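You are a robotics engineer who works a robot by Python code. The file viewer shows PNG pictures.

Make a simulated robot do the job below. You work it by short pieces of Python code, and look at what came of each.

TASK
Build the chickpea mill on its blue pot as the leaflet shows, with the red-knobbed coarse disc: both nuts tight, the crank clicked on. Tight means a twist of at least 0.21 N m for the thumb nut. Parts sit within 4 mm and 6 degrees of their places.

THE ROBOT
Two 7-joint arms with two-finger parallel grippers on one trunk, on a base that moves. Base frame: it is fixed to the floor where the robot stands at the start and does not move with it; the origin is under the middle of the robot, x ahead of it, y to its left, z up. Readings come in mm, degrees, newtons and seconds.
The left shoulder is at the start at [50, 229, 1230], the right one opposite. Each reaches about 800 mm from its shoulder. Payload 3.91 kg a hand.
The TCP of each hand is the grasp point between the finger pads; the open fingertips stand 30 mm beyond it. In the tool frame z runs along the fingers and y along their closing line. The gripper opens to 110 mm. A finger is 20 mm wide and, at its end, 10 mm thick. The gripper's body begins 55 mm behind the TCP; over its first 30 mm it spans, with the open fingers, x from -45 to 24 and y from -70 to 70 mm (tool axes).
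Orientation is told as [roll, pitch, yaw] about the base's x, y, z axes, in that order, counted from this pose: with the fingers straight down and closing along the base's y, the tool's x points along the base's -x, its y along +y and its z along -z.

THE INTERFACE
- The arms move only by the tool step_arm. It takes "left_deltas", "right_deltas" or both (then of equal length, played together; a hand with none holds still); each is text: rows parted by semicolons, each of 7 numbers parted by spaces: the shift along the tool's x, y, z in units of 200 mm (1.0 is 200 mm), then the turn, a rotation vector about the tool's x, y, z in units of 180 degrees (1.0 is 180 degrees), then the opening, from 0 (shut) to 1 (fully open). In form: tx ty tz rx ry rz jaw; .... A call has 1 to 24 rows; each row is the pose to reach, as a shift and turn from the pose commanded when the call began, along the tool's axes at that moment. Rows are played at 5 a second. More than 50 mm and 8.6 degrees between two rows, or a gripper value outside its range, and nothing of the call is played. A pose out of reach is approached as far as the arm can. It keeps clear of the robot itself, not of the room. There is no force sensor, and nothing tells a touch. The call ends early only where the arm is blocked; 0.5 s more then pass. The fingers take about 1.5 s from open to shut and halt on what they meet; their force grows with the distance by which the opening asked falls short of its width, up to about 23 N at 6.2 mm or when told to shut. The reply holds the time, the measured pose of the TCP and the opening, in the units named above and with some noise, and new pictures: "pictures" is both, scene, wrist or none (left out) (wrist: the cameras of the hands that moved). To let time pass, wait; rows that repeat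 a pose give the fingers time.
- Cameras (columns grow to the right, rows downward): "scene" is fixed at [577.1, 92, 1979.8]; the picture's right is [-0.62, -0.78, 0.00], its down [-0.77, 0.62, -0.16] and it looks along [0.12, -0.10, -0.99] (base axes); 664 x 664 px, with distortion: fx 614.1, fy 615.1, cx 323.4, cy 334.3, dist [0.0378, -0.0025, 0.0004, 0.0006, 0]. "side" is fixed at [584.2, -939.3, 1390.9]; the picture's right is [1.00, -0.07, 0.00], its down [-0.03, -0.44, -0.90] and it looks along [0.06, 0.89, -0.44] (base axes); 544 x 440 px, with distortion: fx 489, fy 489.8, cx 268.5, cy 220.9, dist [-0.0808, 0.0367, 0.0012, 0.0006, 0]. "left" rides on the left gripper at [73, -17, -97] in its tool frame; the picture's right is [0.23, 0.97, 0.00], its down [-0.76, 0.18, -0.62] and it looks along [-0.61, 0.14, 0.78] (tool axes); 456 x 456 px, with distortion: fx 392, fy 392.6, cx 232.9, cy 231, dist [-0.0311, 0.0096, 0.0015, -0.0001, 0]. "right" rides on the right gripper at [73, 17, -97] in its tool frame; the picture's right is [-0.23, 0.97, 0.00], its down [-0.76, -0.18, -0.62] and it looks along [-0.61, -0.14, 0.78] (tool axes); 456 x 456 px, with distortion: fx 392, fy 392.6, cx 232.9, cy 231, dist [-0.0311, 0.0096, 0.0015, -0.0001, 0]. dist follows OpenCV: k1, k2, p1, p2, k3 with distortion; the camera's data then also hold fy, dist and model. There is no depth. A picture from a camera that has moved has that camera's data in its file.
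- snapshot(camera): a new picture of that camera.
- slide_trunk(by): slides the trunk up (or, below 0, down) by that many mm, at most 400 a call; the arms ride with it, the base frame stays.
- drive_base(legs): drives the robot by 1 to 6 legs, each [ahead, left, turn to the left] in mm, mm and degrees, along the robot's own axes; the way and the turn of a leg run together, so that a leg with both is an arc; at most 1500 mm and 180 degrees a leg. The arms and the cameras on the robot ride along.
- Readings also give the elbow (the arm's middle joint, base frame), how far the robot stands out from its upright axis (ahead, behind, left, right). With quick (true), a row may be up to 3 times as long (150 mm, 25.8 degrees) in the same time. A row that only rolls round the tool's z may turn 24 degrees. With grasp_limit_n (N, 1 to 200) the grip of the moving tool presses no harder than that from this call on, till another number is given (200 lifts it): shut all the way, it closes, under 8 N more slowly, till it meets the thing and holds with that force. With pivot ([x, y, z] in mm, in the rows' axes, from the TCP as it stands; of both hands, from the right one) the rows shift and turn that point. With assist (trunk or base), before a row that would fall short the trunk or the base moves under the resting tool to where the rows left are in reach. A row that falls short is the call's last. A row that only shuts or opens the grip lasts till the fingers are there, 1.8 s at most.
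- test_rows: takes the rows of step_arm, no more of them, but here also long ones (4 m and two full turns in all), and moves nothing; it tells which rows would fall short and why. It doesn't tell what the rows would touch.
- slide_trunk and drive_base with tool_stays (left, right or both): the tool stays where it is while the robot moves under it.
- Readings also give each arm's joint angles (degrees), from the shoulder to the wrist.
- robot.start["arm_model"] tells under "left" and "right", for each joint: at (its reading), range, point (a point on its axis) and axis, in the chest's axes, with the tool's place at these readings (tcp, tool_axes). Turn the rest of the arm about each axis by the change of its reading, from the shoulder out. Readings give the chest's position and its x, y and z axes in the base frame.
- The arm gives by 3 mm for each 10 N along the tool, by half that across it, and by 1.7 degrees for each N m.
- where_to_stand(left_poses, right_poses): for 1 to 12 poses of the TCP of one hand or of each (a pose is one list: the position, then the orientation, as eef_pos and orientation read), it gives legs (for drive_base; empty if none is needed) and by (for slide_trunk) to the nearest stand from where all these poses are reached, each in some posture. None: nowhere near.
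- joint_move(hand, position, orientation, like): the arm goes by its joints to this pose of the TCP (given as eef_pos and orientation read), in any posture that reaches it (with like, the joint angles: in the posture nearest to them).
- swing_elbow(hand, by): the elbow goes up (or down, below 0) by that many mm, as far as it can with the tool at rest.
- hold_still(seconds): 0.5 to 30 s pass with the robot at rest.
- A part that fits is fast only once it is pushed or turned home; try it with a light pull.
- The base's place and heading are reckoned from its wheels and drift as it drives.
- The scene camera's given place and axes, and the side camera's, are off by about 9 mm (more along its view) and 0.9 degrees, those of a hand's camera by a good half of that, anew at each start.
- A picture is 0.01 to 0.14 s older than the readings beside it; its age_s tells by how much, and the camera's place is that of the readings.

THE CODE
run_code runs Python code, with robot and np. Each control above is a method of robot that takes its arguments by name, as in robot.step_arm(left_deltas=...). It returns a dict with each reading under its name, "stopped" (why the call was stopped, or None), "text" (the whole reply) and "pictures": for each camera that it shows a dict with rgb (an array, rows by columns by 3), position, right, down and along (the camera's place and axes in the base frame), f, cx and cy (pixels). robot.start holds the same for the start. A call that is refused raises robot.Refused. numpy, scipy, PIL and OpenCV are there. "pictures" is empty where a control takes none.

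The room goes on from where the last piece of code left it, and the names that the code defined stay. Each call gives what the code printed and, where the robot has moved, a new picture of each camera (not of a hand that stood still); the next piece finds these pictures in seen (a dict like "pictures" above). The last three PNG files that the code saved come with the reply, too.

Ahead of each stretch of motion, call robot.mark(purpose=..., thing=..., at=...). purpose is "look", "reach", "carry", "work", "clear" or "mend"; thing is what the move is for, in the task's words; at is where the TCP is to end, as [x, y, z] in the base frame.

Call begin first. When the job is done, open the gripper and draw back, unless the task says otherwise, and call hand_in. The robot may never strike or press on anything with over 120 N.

Request:
begin()

```text
The code runs in /workdir/runs/start0.
clock: 0.0
left_eef_pos: [346.6, 67.9, 1162.5]
left_orientation: [-0.1, -0.1, 0.0]
left_finger_gap: 110.0
left_joint angles: [106.1, 29.4, -83.0, 115.6, 109.2, -97.0, 88.3]
left_elbow: [318.3, 365.7, 1314.1]
right_eef_pos: [341.4, -238.6, 1120.8]
right_orientation: [0.0, 0.0, 0.0]
right_finger_gap: 110.0
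right_joint angles: [73.5, 59.1, -53.3, 128.2, -82.6, 112.7, -112.1]
right_elbow: [217.2, -486.1, 1193.5]
trunk travel left (down, up): [-450.0, 53.0]
robot x, y, heading: [-4.1, -1.5, 0.2]
stands out: [394.0, 295.0, 423.0, 556.0]
chest position: [0.3, -0.4, 1229.9]
chest axes: [[1.0, 0.0, 0.0], [0.0, 1.0, 0.0], [0.0, 0.0, 1.0]]
at 0 s; pictures: scene, right, left, side
```

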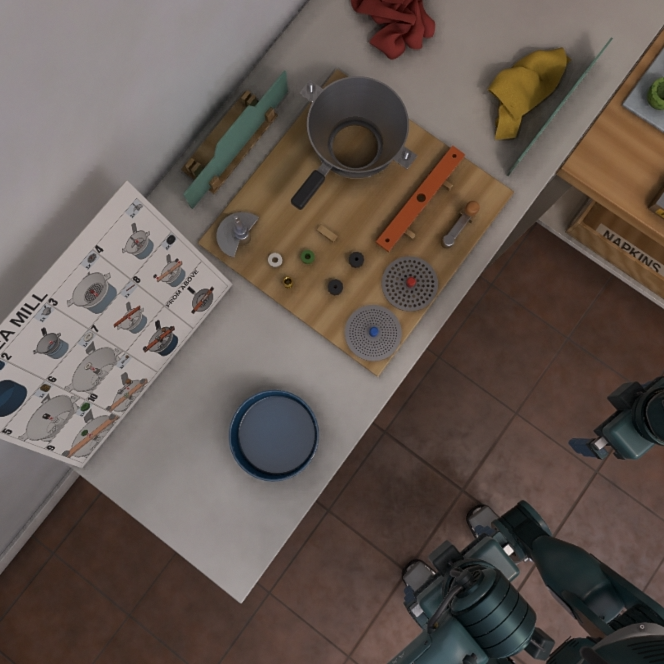

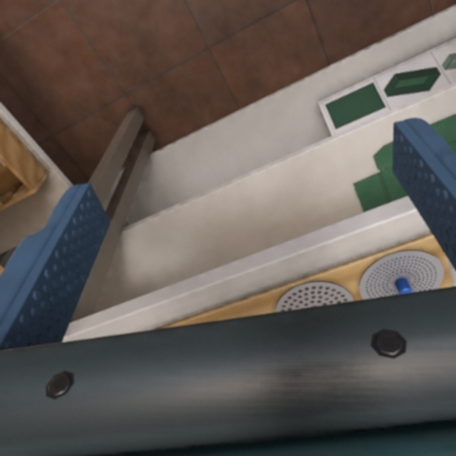

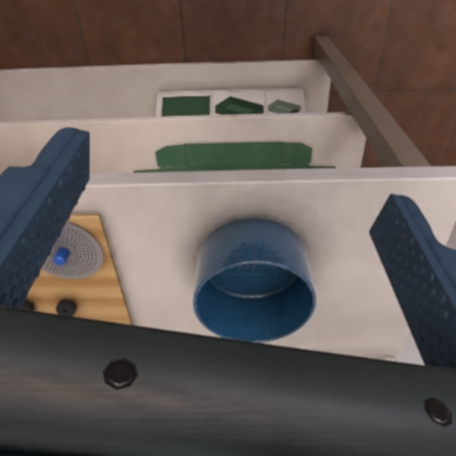

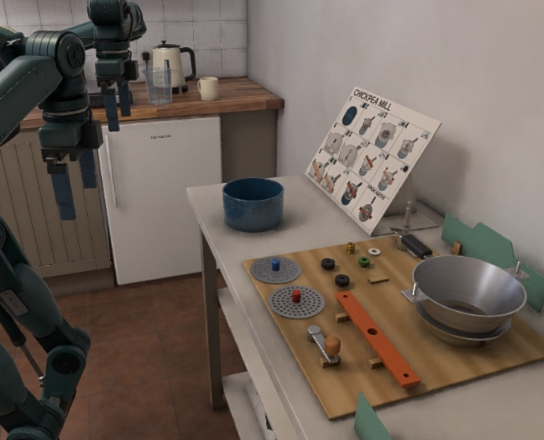

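```python
import cv2, os
from PIL import Image
print(robot.start.keys())
print(robot.start['text'])
print({k:(v if k!='rgb' else v.shape) for k,v in robot.start['pictures']['scene'].items()})
print({k:(v if k!='rgb' else v.shape) for k,v in robot.start['pictures']['left'].items()})
print(robot.start['arm_model'])
def crop(img,x0,y0,x1,y1,s,name,rot=0):
    im=Image.fromarray(img[y0:y1,x0:x1]).resize((int((x1-x0)*s),int((y1-y0)*s)),Image.BICUBIC)
    if rot: im=im.rotate(rot,resample=Image.BICUBIC,expand=True)
    im.save(name)
P=robot.start['pictures']
crop(P['scene']['rgb'],0,170,250,480,4,'a.png',-52)
crop(P['scene']['rgb'],180,50,520,390,3,'b.png')
crop(P['side']['rgb'],220,160,544,440,3.5,'c.png')
```

```text
dict_keys(['stopped', 'text', 'clock', 'left_eef_pos', 'left_orientation', 'left_finger_gap', 'left_joint angles', 'left_elbow', 'right_eef_pos', 'right_orientation', 'right_finger_gap', 'right_joint angles', 'right_elbow', 'trunk travel left (down, up)', 'robot x, y, heading', 'stands out', 'chest position', 'chest axes', 'pictures', 'arm_model'])
clock: 0.0
left_eef_pos: [346.6, 67.9, 1162.5]
left_orientation: [-0.1, -0.1, 0.0]
left_finger_gap: 110.0
left_joint angles: [106.1, 29.4, -83.0, 115.6, 109.2, -97.0, 88.3]
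left_elbow: [318.3, 365.7, 1314.1]
right_eef_pos: [341.4, -238.6, 1120.8]
right_orientation: [0.0, 0.0, 0.0]
right_finger_gap: 110.0
right_joint angles: [73.5, 59.1, -53.3, 128.2, -82.6, 112.7, -112.1]
right_elbow: [217.2, -486.1, 1193.5]
trunk travel left (down, up): [-450.0, 53.0]
robot x, y, heading: [-4.1, -1.5, 0.2]
stands out: [394.0, 295.0, 423.0, 556.0]
chest position: [0.3, -0.4, 1229.9]
chest axes: [[1.0, 0.0, 0.0], [0.0, 1.0, 0.0], [0.0, 0.0, 1.0]]
{'position': array([ 577.1,   92. , 1979.8]), 'right': array([-0.6234, -0.7819,  0.    ]), 'down': array([-0.7719,  0.6154, -0.1595]), 'along': array([ 0.1247, -0.0994, -0.9872]), 'f': 614.1, 'cx': 323.4, 'cy': 334.3, 'fy': 615.1, 'dist': array([ 0.0378, -0.0025,  0.0004,  0.0006,  0.    ]), 'model': 'radial', 'age_s': 0.111, 'rgb': (664, 664, 3)}
{'position': array([ 272.3,   50.3, 1259.8]), 'right': array([-2.278e-01,  9.737e-01,  5.000e-04]), 'down': array([0.7624, 0.178 , 0.6221]), 'along': array([ 0.6056,  0.142 , -0.7829]), 'f': 392.0, 'cx': 232.9, 'cy': 231.0, 'fy': 392.6, 'dist': array([-0.0311,  0.0096,  0.0015, -0.0001,  0.    ]), 'model': 'radial', 'age_s': 0.02, 'rgb': (456, 456, 3)}
{'left': {'at': [106.05, 29.45, -82.98, 115.63, 109.2, -97.03, 88.35], 'range': [[-66.0, 170.0], [-23.0, 147.0], [-147.0, 147.0], [2.0, 144.0], [-164.0, 164.0], [-115.0, 115.0], [-172.0, 172.0]], 'point': [[50.0, 164.6, 0.0], [50.0, 229.0, 0.0], [127.8, 274.7, 22.4], [318.1, 364.1, 79.7], [339.9, 270.3, 98.1], [346.1, 67.9, 123.2], [346.1, 67.9, 68.2]], 'axis': [[0.0, -1.0, 0.0], [-0.2765, 0.0, 0.961], [-0.8369, -0.4916, -0.2408], [0.3322, -0.1064, -0.9372], [-0.0304, 0.9919, -0.1234], [-0.9995, -0.0306, 0.0002], [0.0002, 0.001, 1.0]], 'slides': [False, False, False, False, False, False, False], 'tcp': [346.1, 67.7, -66.8],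 'tool_axes': [[-1.0, -0.0018, 0.0002], [-0.0018, 1.0, -0.001], [-0.0002, -0.001, -1.0]]}, 'right': {'at': [73.52, 59.12, -53.32, 128.23, -82.58, 112.74, -112.1], 'range': [[-66.0, 170.0], [-23.0, 147.0], [-147.0, 147.0], [2.0, 144.0], [-164.0, 164.0], [-115.0, 115.0], [-172.0, 172.0]], 'point': [[50.0, -164.6, 0.0], [50.0, -229.0, 0.0], [95.8, -308.8, -13.5], [219.2, -486.8, -37.6], [270.5, -413.2, 1.9], [341.3, -238.9, 80.8], [341.3, -238.9, 25.8]], 'axis': [[0.0, -1.0, 0.0], [-0.2836, 0.0, -0.9589], [0.4922, -0.8582, -0.1456], [-0.2641, -0.3066, 0.9145], [0.347, 0.8545, 0.3867], [-0.9265, 0.3763, -0.0002], [0.0002, 0.0, -1.0]], 'slides': [False, False, False, False, False, False, False], 'tcp': [341.3, -238.9, -109.2], 'tool_axes': [[-1.0, 0.0001, -0.0002], [0.0001, 1.0, 0.0], [0.0002, 0.0, -1.0]]}}
at 0 s; pictures: a.png, b.png, c.png
```

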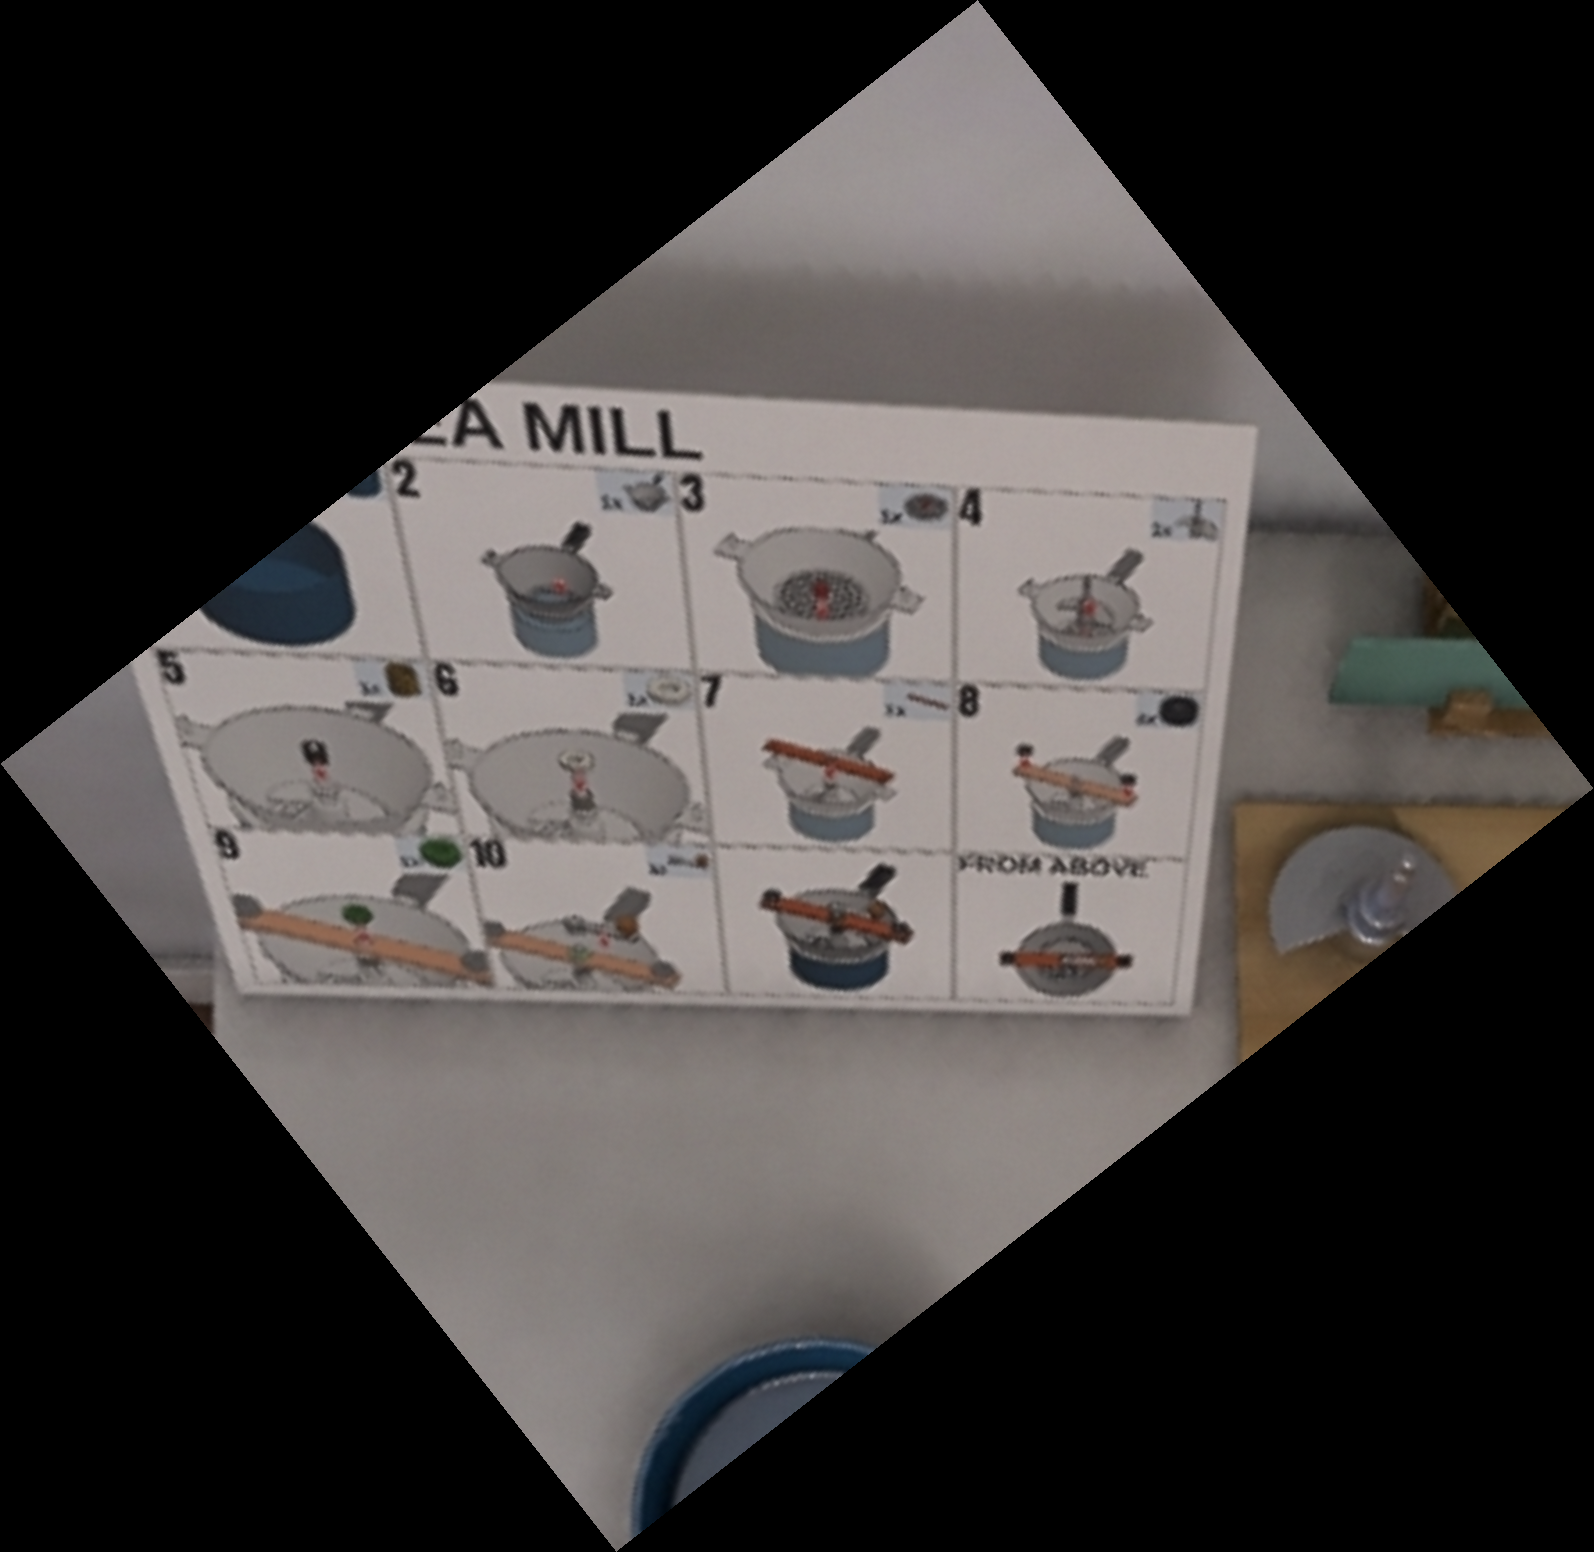

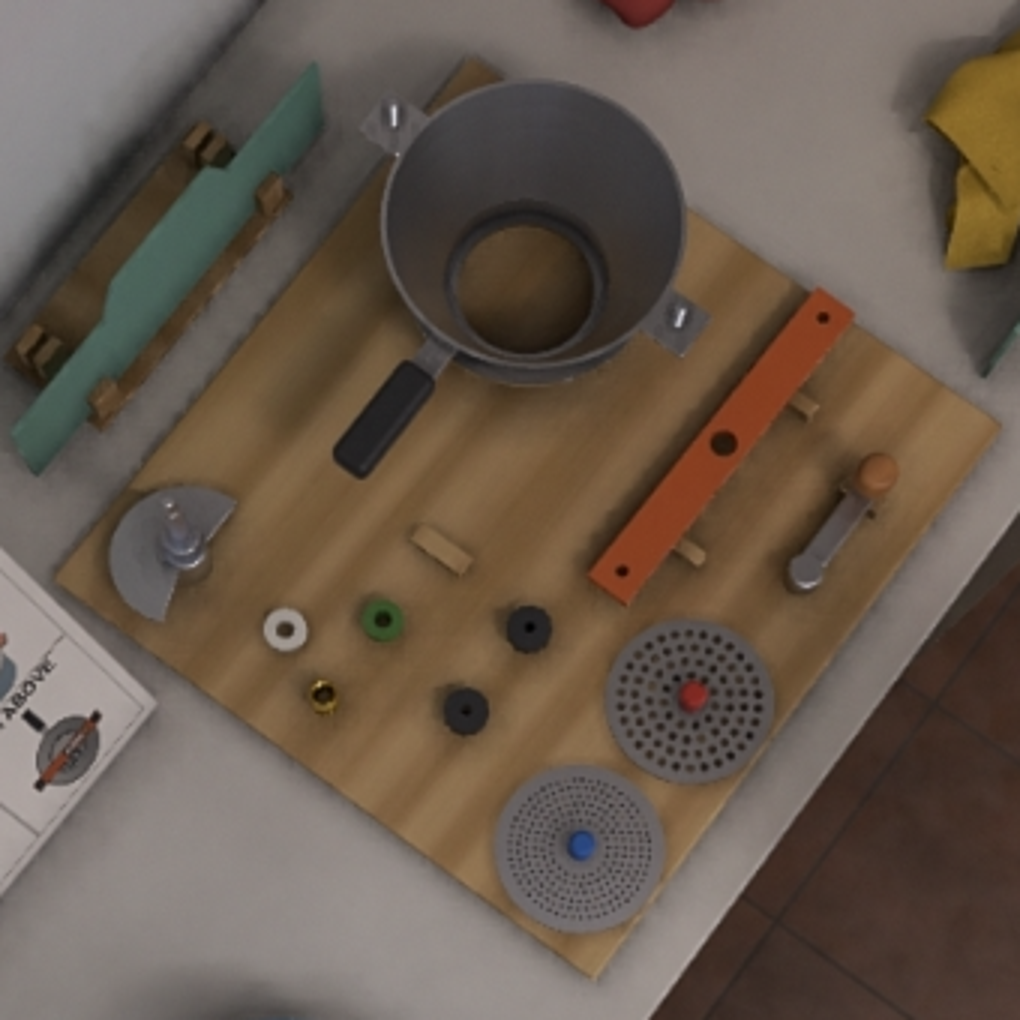

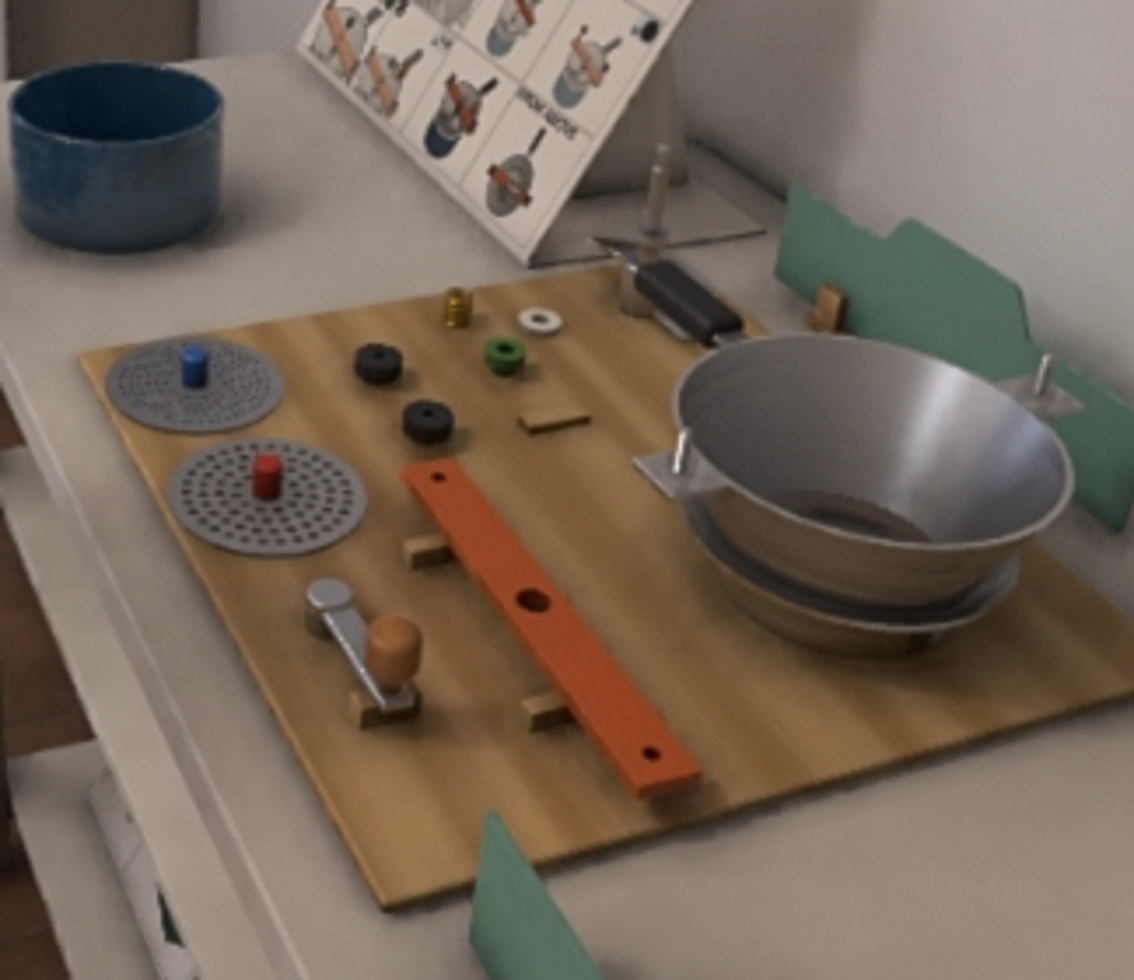

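```python
from scipy.spatial.transform import Rotation as Rot
from scipy.optimize import least_squares
import time
np.set_printoptions(precision=1,suppress=True,linewidth=160)
def snap(cam,n=1):
    ims=[]
    for i in range(n):
        r=robot.snapshot(camera=cam)
        p=r['pictures'][cam]; ims.append(p['rgb'].astype(np.float32))
    p=dict(p); p['rgb']=np.clip(np.mean(ims,0)+.5,0,255).astype(np.uint8); p['f32']=np.mean(ims,0)
    p['read']={k:v for k,v in r.items() if k!='pictures'}
    return p
t=time.time()
S0=snap('scene',12); D0=snap('side',12); L0=snap('left',6); R0=snap('right',6)
print(time.time()-t, S0['read'].keys(), S0['read'].get('clock'))
def K(p): return np.array([[p['f'],0,p['cx']],[0,p['fy'],p['cy']],[0,0,1]])
def camR(p): return np.array([p['right'],p['down'],p['along']])
def proj(p,X):
    X=np.atleast_2d(np.array(X,float)); c=(X-p['position'])@camR(p).T
    x=c[:,0]/c[:,2]; y=c[:,1]/c[:,2]; k1,k2,p1,p2,k3=p['dist']; r2=x*x+y*y
    d=1+k1*r2+k2*r2**2+k3*r2**3
    xd=x*d+2*p1*x*y+p2*(r2+2*x*x); yd=y*d+p1*(r2+2*y*y)+2*p2*x*y
    return np.c_[p['f']*xd+p['cx'],p['fy']*yd+p['cy']]
def ray(p,uv):
    uv=np.array(uv,float).reshape(-1,1,2)
    n=cv2.undistortPoints(uv,K(p),np.array(p['dist'])).reshape(-1,2)
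    d=np.c_[n,np.ones(len(n))]@camR(p)
    return d/np.linalg.norm(d,axis=1,keepdims=True)
def onz(p,uv,z):
    d=ray(p,uv); t=(z-p['position'][2])/d[:,2]
    return (p['position']+d*t[:,None]).squeeze()
def tri(obs):
    A=np.zeros((3,3));b=np.zeros(3)
    for p,uv in obs:
        d=ray(p,uv)[0]; M=np.eye(3)-np.outer(d,d); A+=M; b+=M@p['position']
    X=np.linalg.solve(A,b)
    return X,[ (proj(p,X)[0]-np.array(uv)).round(1) for p,uv in obs]
from PIL import ImageDraw
def view(p,x0,y0,x1,y1,s,name,pts=None,lines=None,gain=1.0,grid=True,gamma=1.0):
    src=p['f32'] if 'f32' in p else p['rgb'].astype(np.float32)
    W=int((x1-x0)*s);H=int((y1-y0)*s)
    M=np.array([[1/s,0,x0],[0,1/s,y0]],float)
    im=cv2.warpAffine(src,M,(W,H),flags=cv2.INTER_CUBIC|cv2.WARP_INVERSE_MAP)
    im=255*np.clip(im*gain/255,0,1)**gamma
    im=Image.fromarray(im.astype(np.uint8)); d=ImageDraw.Draw(im)
    if grid:
        st=5 if s>=9 else (10 if s>=4 else (20 if s>=2.5 else 50))
        for u in range(int(np.ceil(x0/st))*st,int(x1),st):
            d.line([((u-x0)*s,0),((u-x0)*s,8)],fill=(255,255,0)); d.text(((u-x0)*s+2,8),str(u),fill=(255,255,0))
        for v in range(int(np.ceil(y0/st))*st,int(y1),st):
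            d.line([(0,(v-y0)*s),(8,(v-y0)*s)],fill=(255,255,0)); d.text((10,(v-y0)*s-4),str(v),fill=(255,255,0))
    if pts is not None:
        for u,v in np.atleast_2d(pts):
            a,b=(u-x0)*s,(v-y0)*s; d.ellipse([a-1.5,b-1.5,a+1.5,b+1.5],fill=(0,255,255))
    if lines is not None:
        for l in lines:
            d.line([((u-x0)*s,(v-y0)*s) for u,v in l],fill=(0,255,255),width=1)
    if name: im.save(name)
    return im
# leaflet rectified
src=np.float32([[127.5,180.5],[232,285],[82,468]])
view(S0,0,170,250,480,4,'a.png')
view(D0,295,75,455,245,7,'b.png')
view(S0,200,190,380,320,7,'c.png',gain=1.3)
```

```text
23.89668297767639 dict_keys(['stopped', 'text', 'taken']) None
at 0 s; pictures: a.png, b.png, c.png
```

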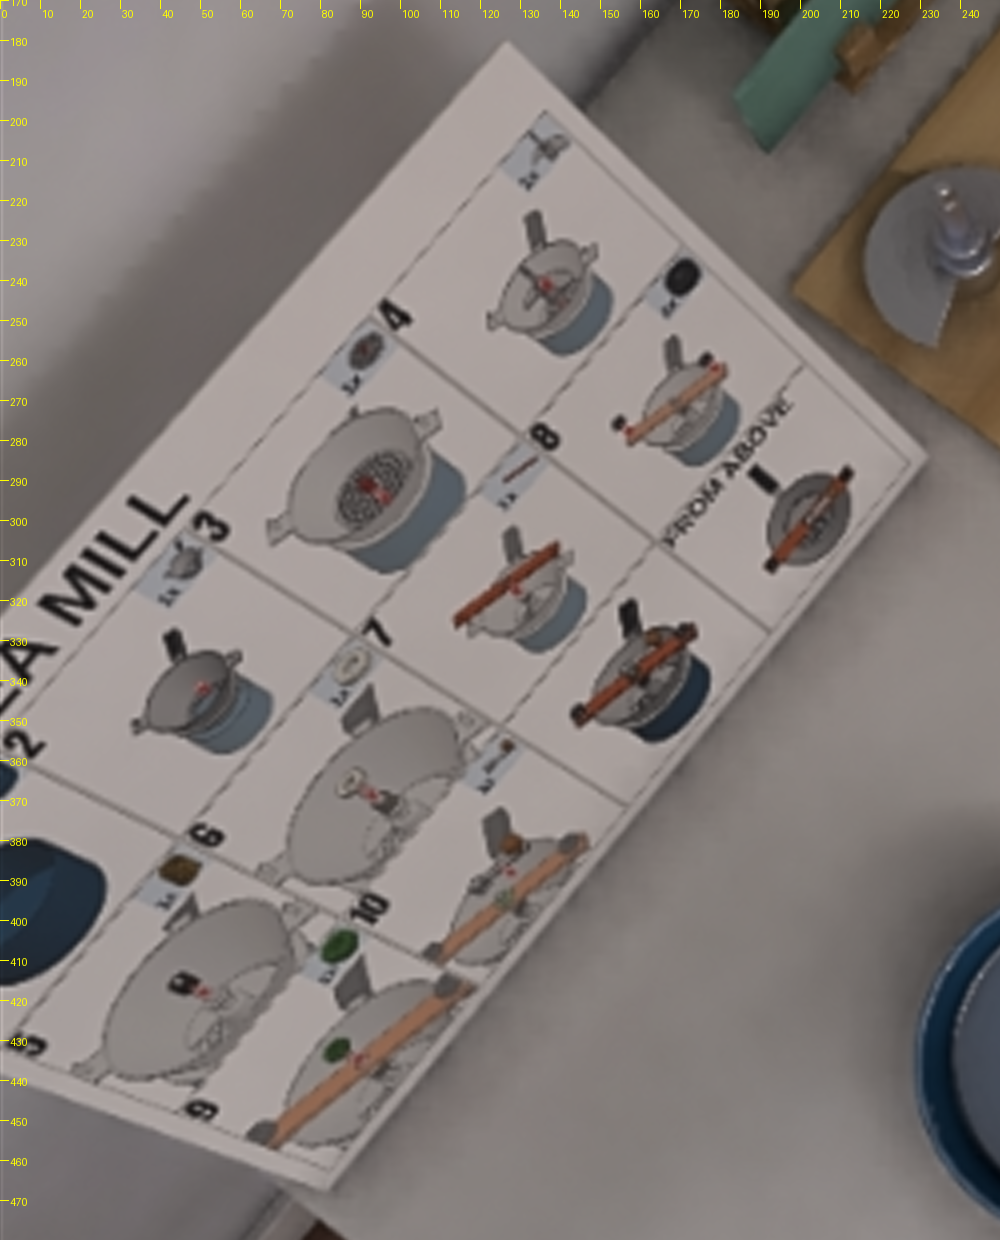

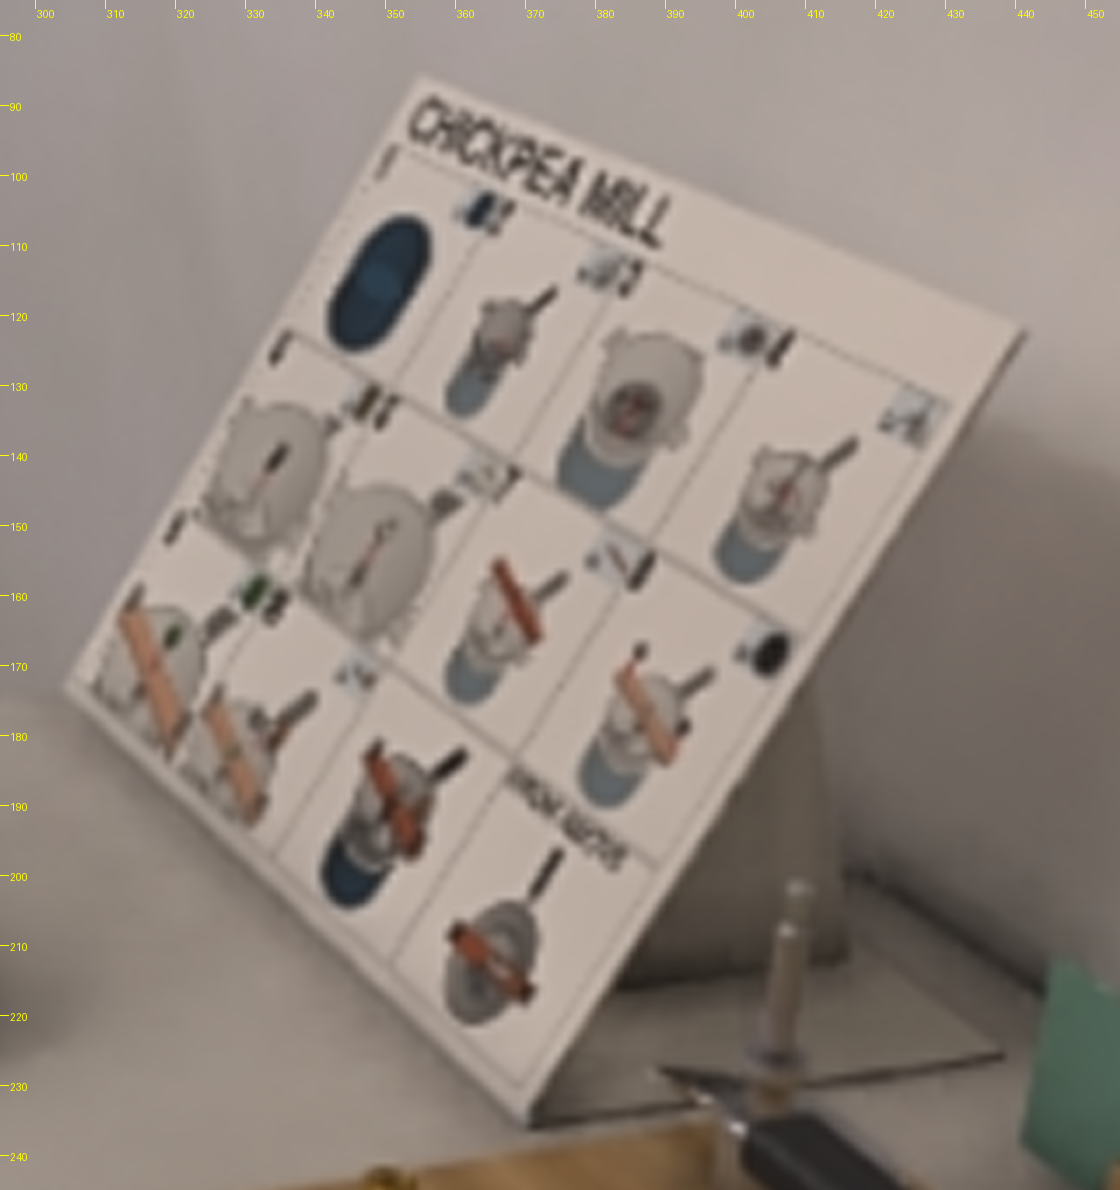

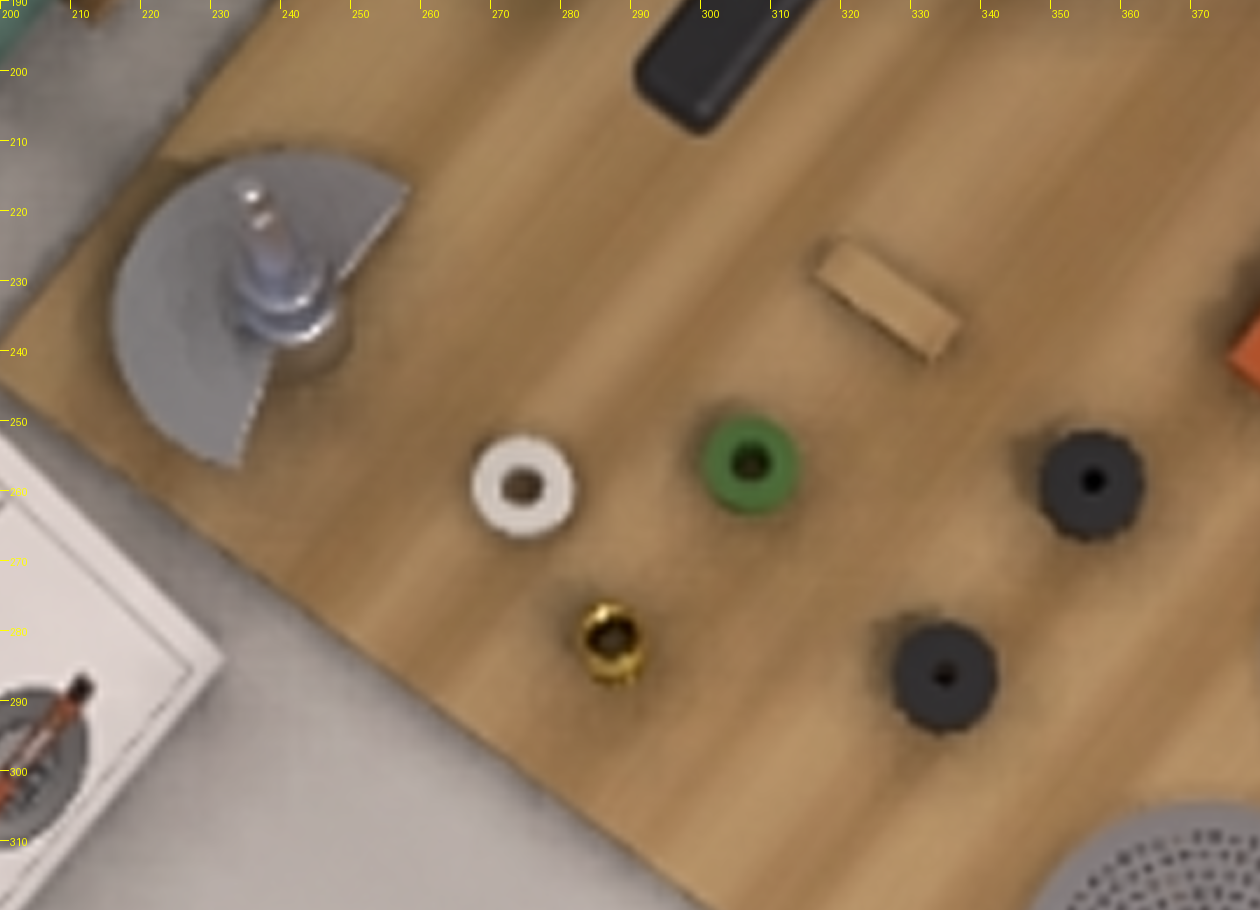

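```python
corn={'TR':((126.7,180),(441,121.5)),'BR':((232,284),(370,235.5)),'BL':((82.5,467.5),(303.8,173))}
C={}
for k,(a,b) in corn.items():
    C[k],e=tri([(S0,a),(D0,b)]); print(k,C[k],e)
def rect(p,O,U,V,W,H,name=None,gain=1.3):
    u,v=np.meshgrid(np.linspace(0,1,W),np.linspace(0,1,H))
    X=O+u.reshape(-1,1)*U+v.reshape(-1,1)*V
    uv=proj(p,X).reshape(H,W,2).astype(np.float32)
    src=p['f32'] if 'f32' in p else p['rgb'].astype(np.float32)
    im=np.clip(cv2.remap(src,uv[...,0],uv[...,1],cv2.INTER_LANCZOS4)*gain,0,255).astype(np.uint8)
    if name: Image.fromarray(im).save(name)
    return im
U=C['BR']-C['BL']; V=C['BR']-C['TR']; O=C['BL']-V
rect(S0,O,U,V,1600,1150,'a.png')
view(D0,240,225,400,330,8,'b.png',gain=1.3)
view(D0,380,195,544,360,8,'c.png',gain=1.3)
```

```text
TR [1042.6   89.5 1116.8] [array([1.2, 2.7]), array([ 1.8, -0.7])]
BR [896.4  54.1 854.7] [array([1.2, 2.1]), array([ 1.9, -0.4])]
BL [794.1 462.4 859.3] [array([1.3, 1.9]), array([ 1.3, -0.2])]
at 0 s; pictures: a.png, b.png, c.png
```

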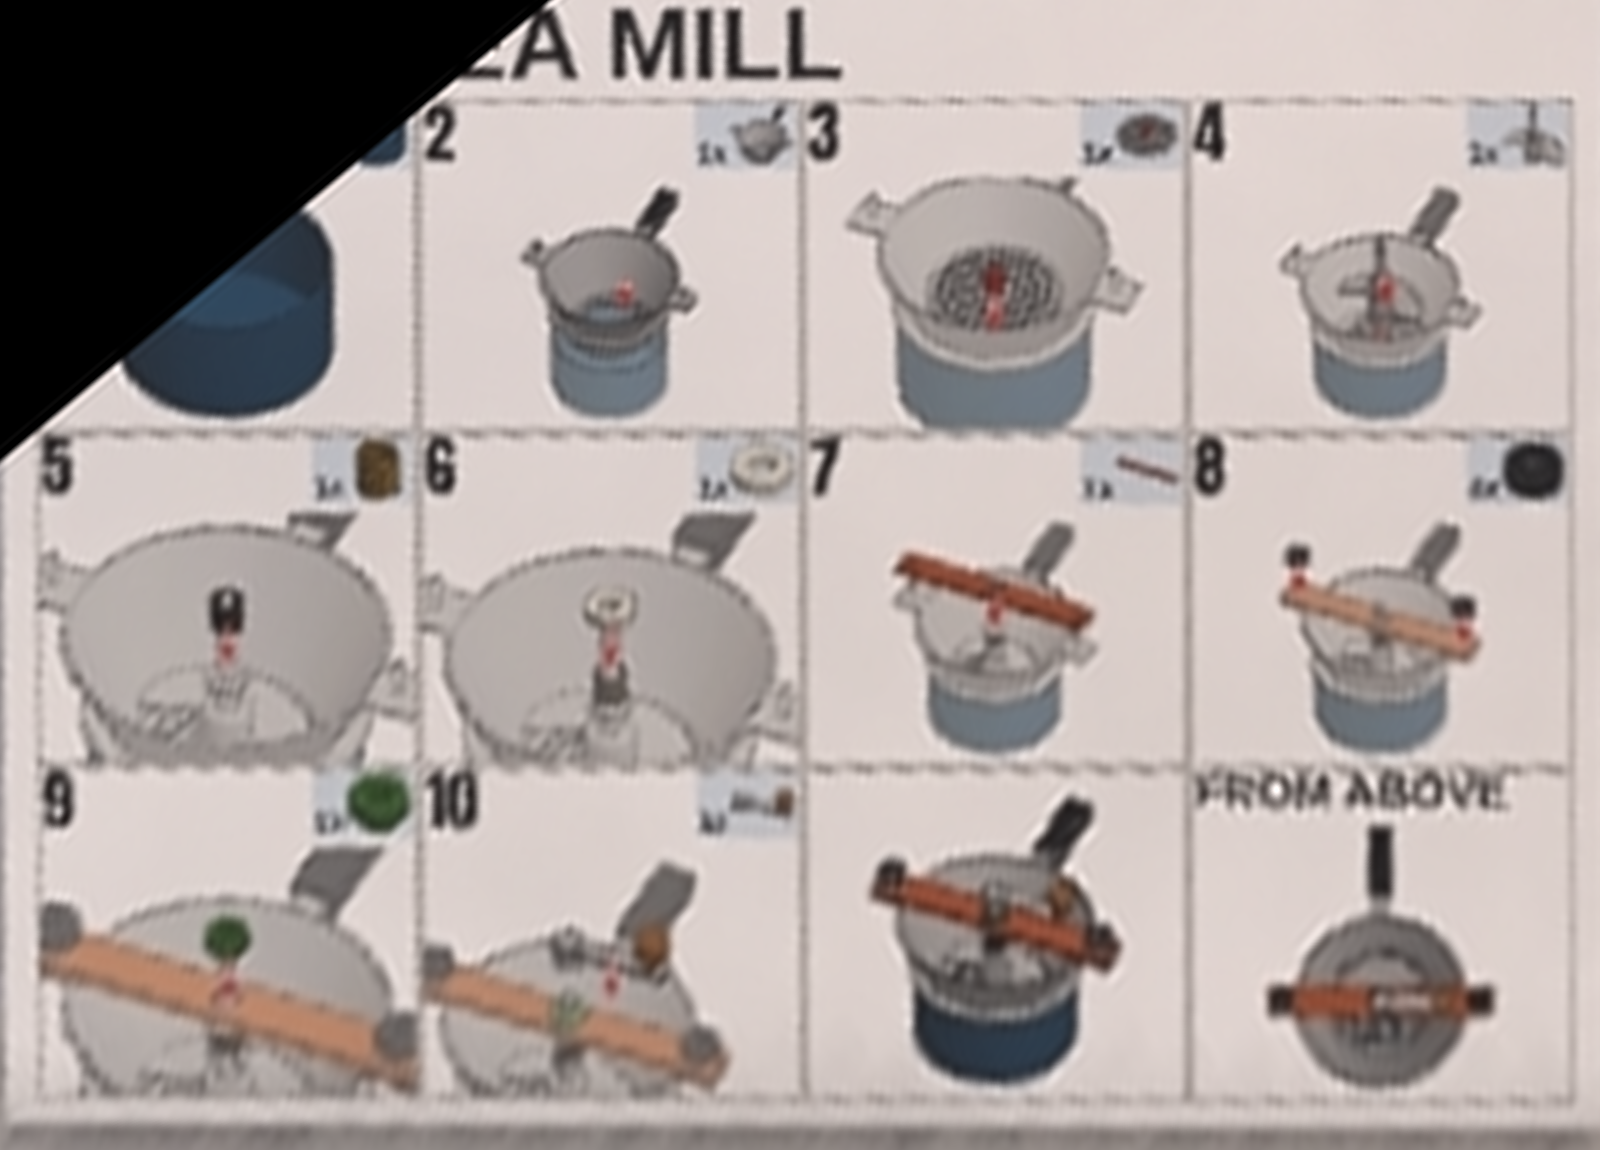

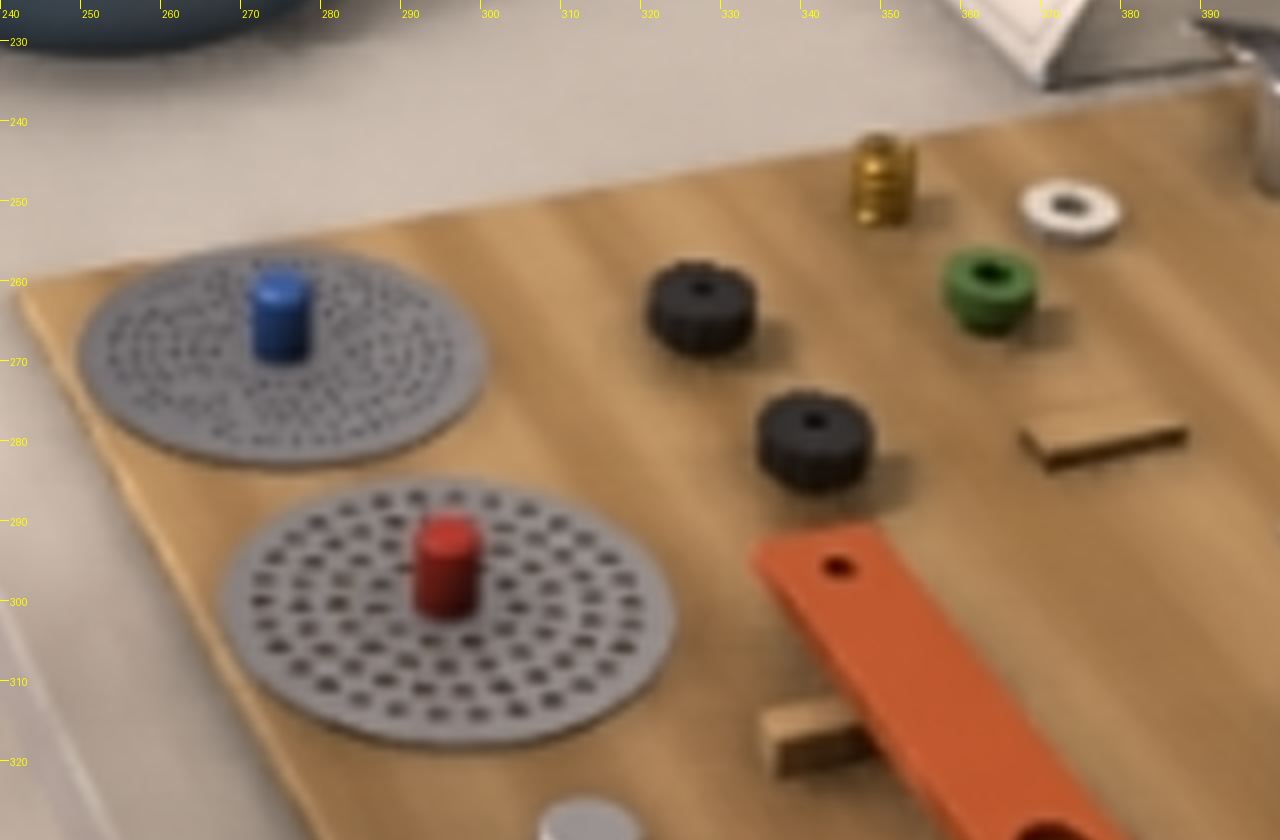

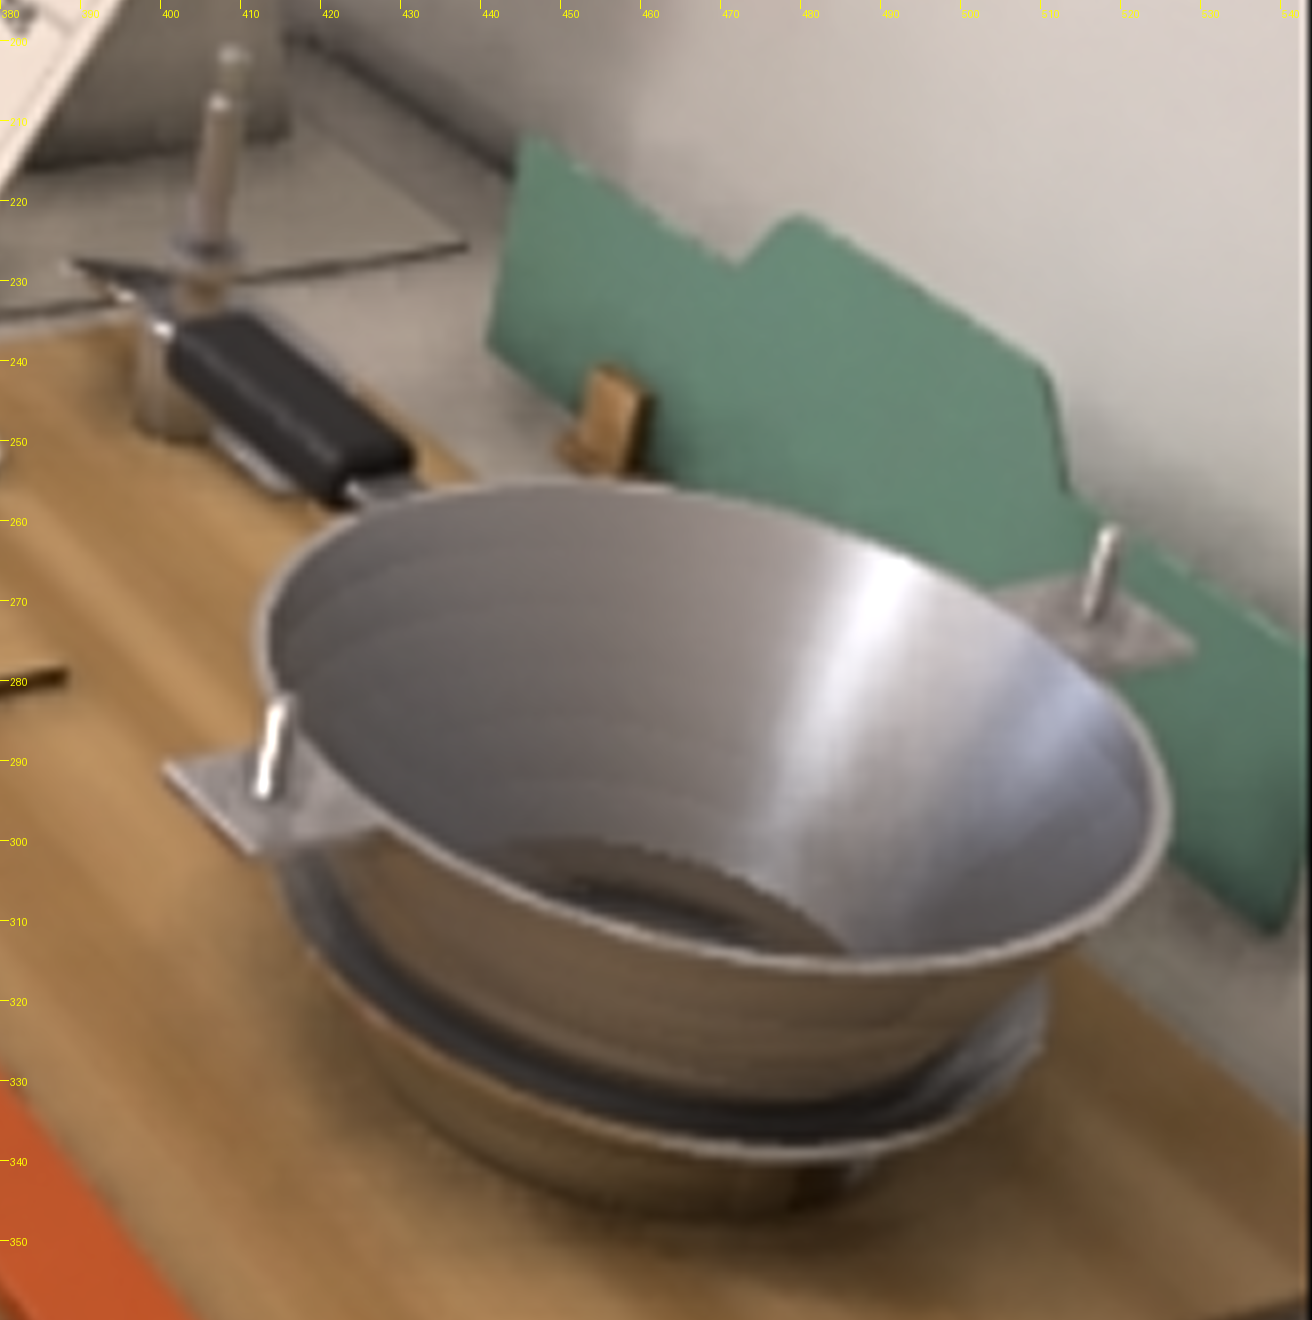

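```python
view(S0,285,60,425,215,8,'a.png',gain=1.5)
view(S0,335,135,520,380,6,'b.png',gain=1.3)
view(D0,290,280,440,425,8,'c.png',gain=1.3)
```

```text
at 0 s; pictures: a.png, b.png, c.png
```

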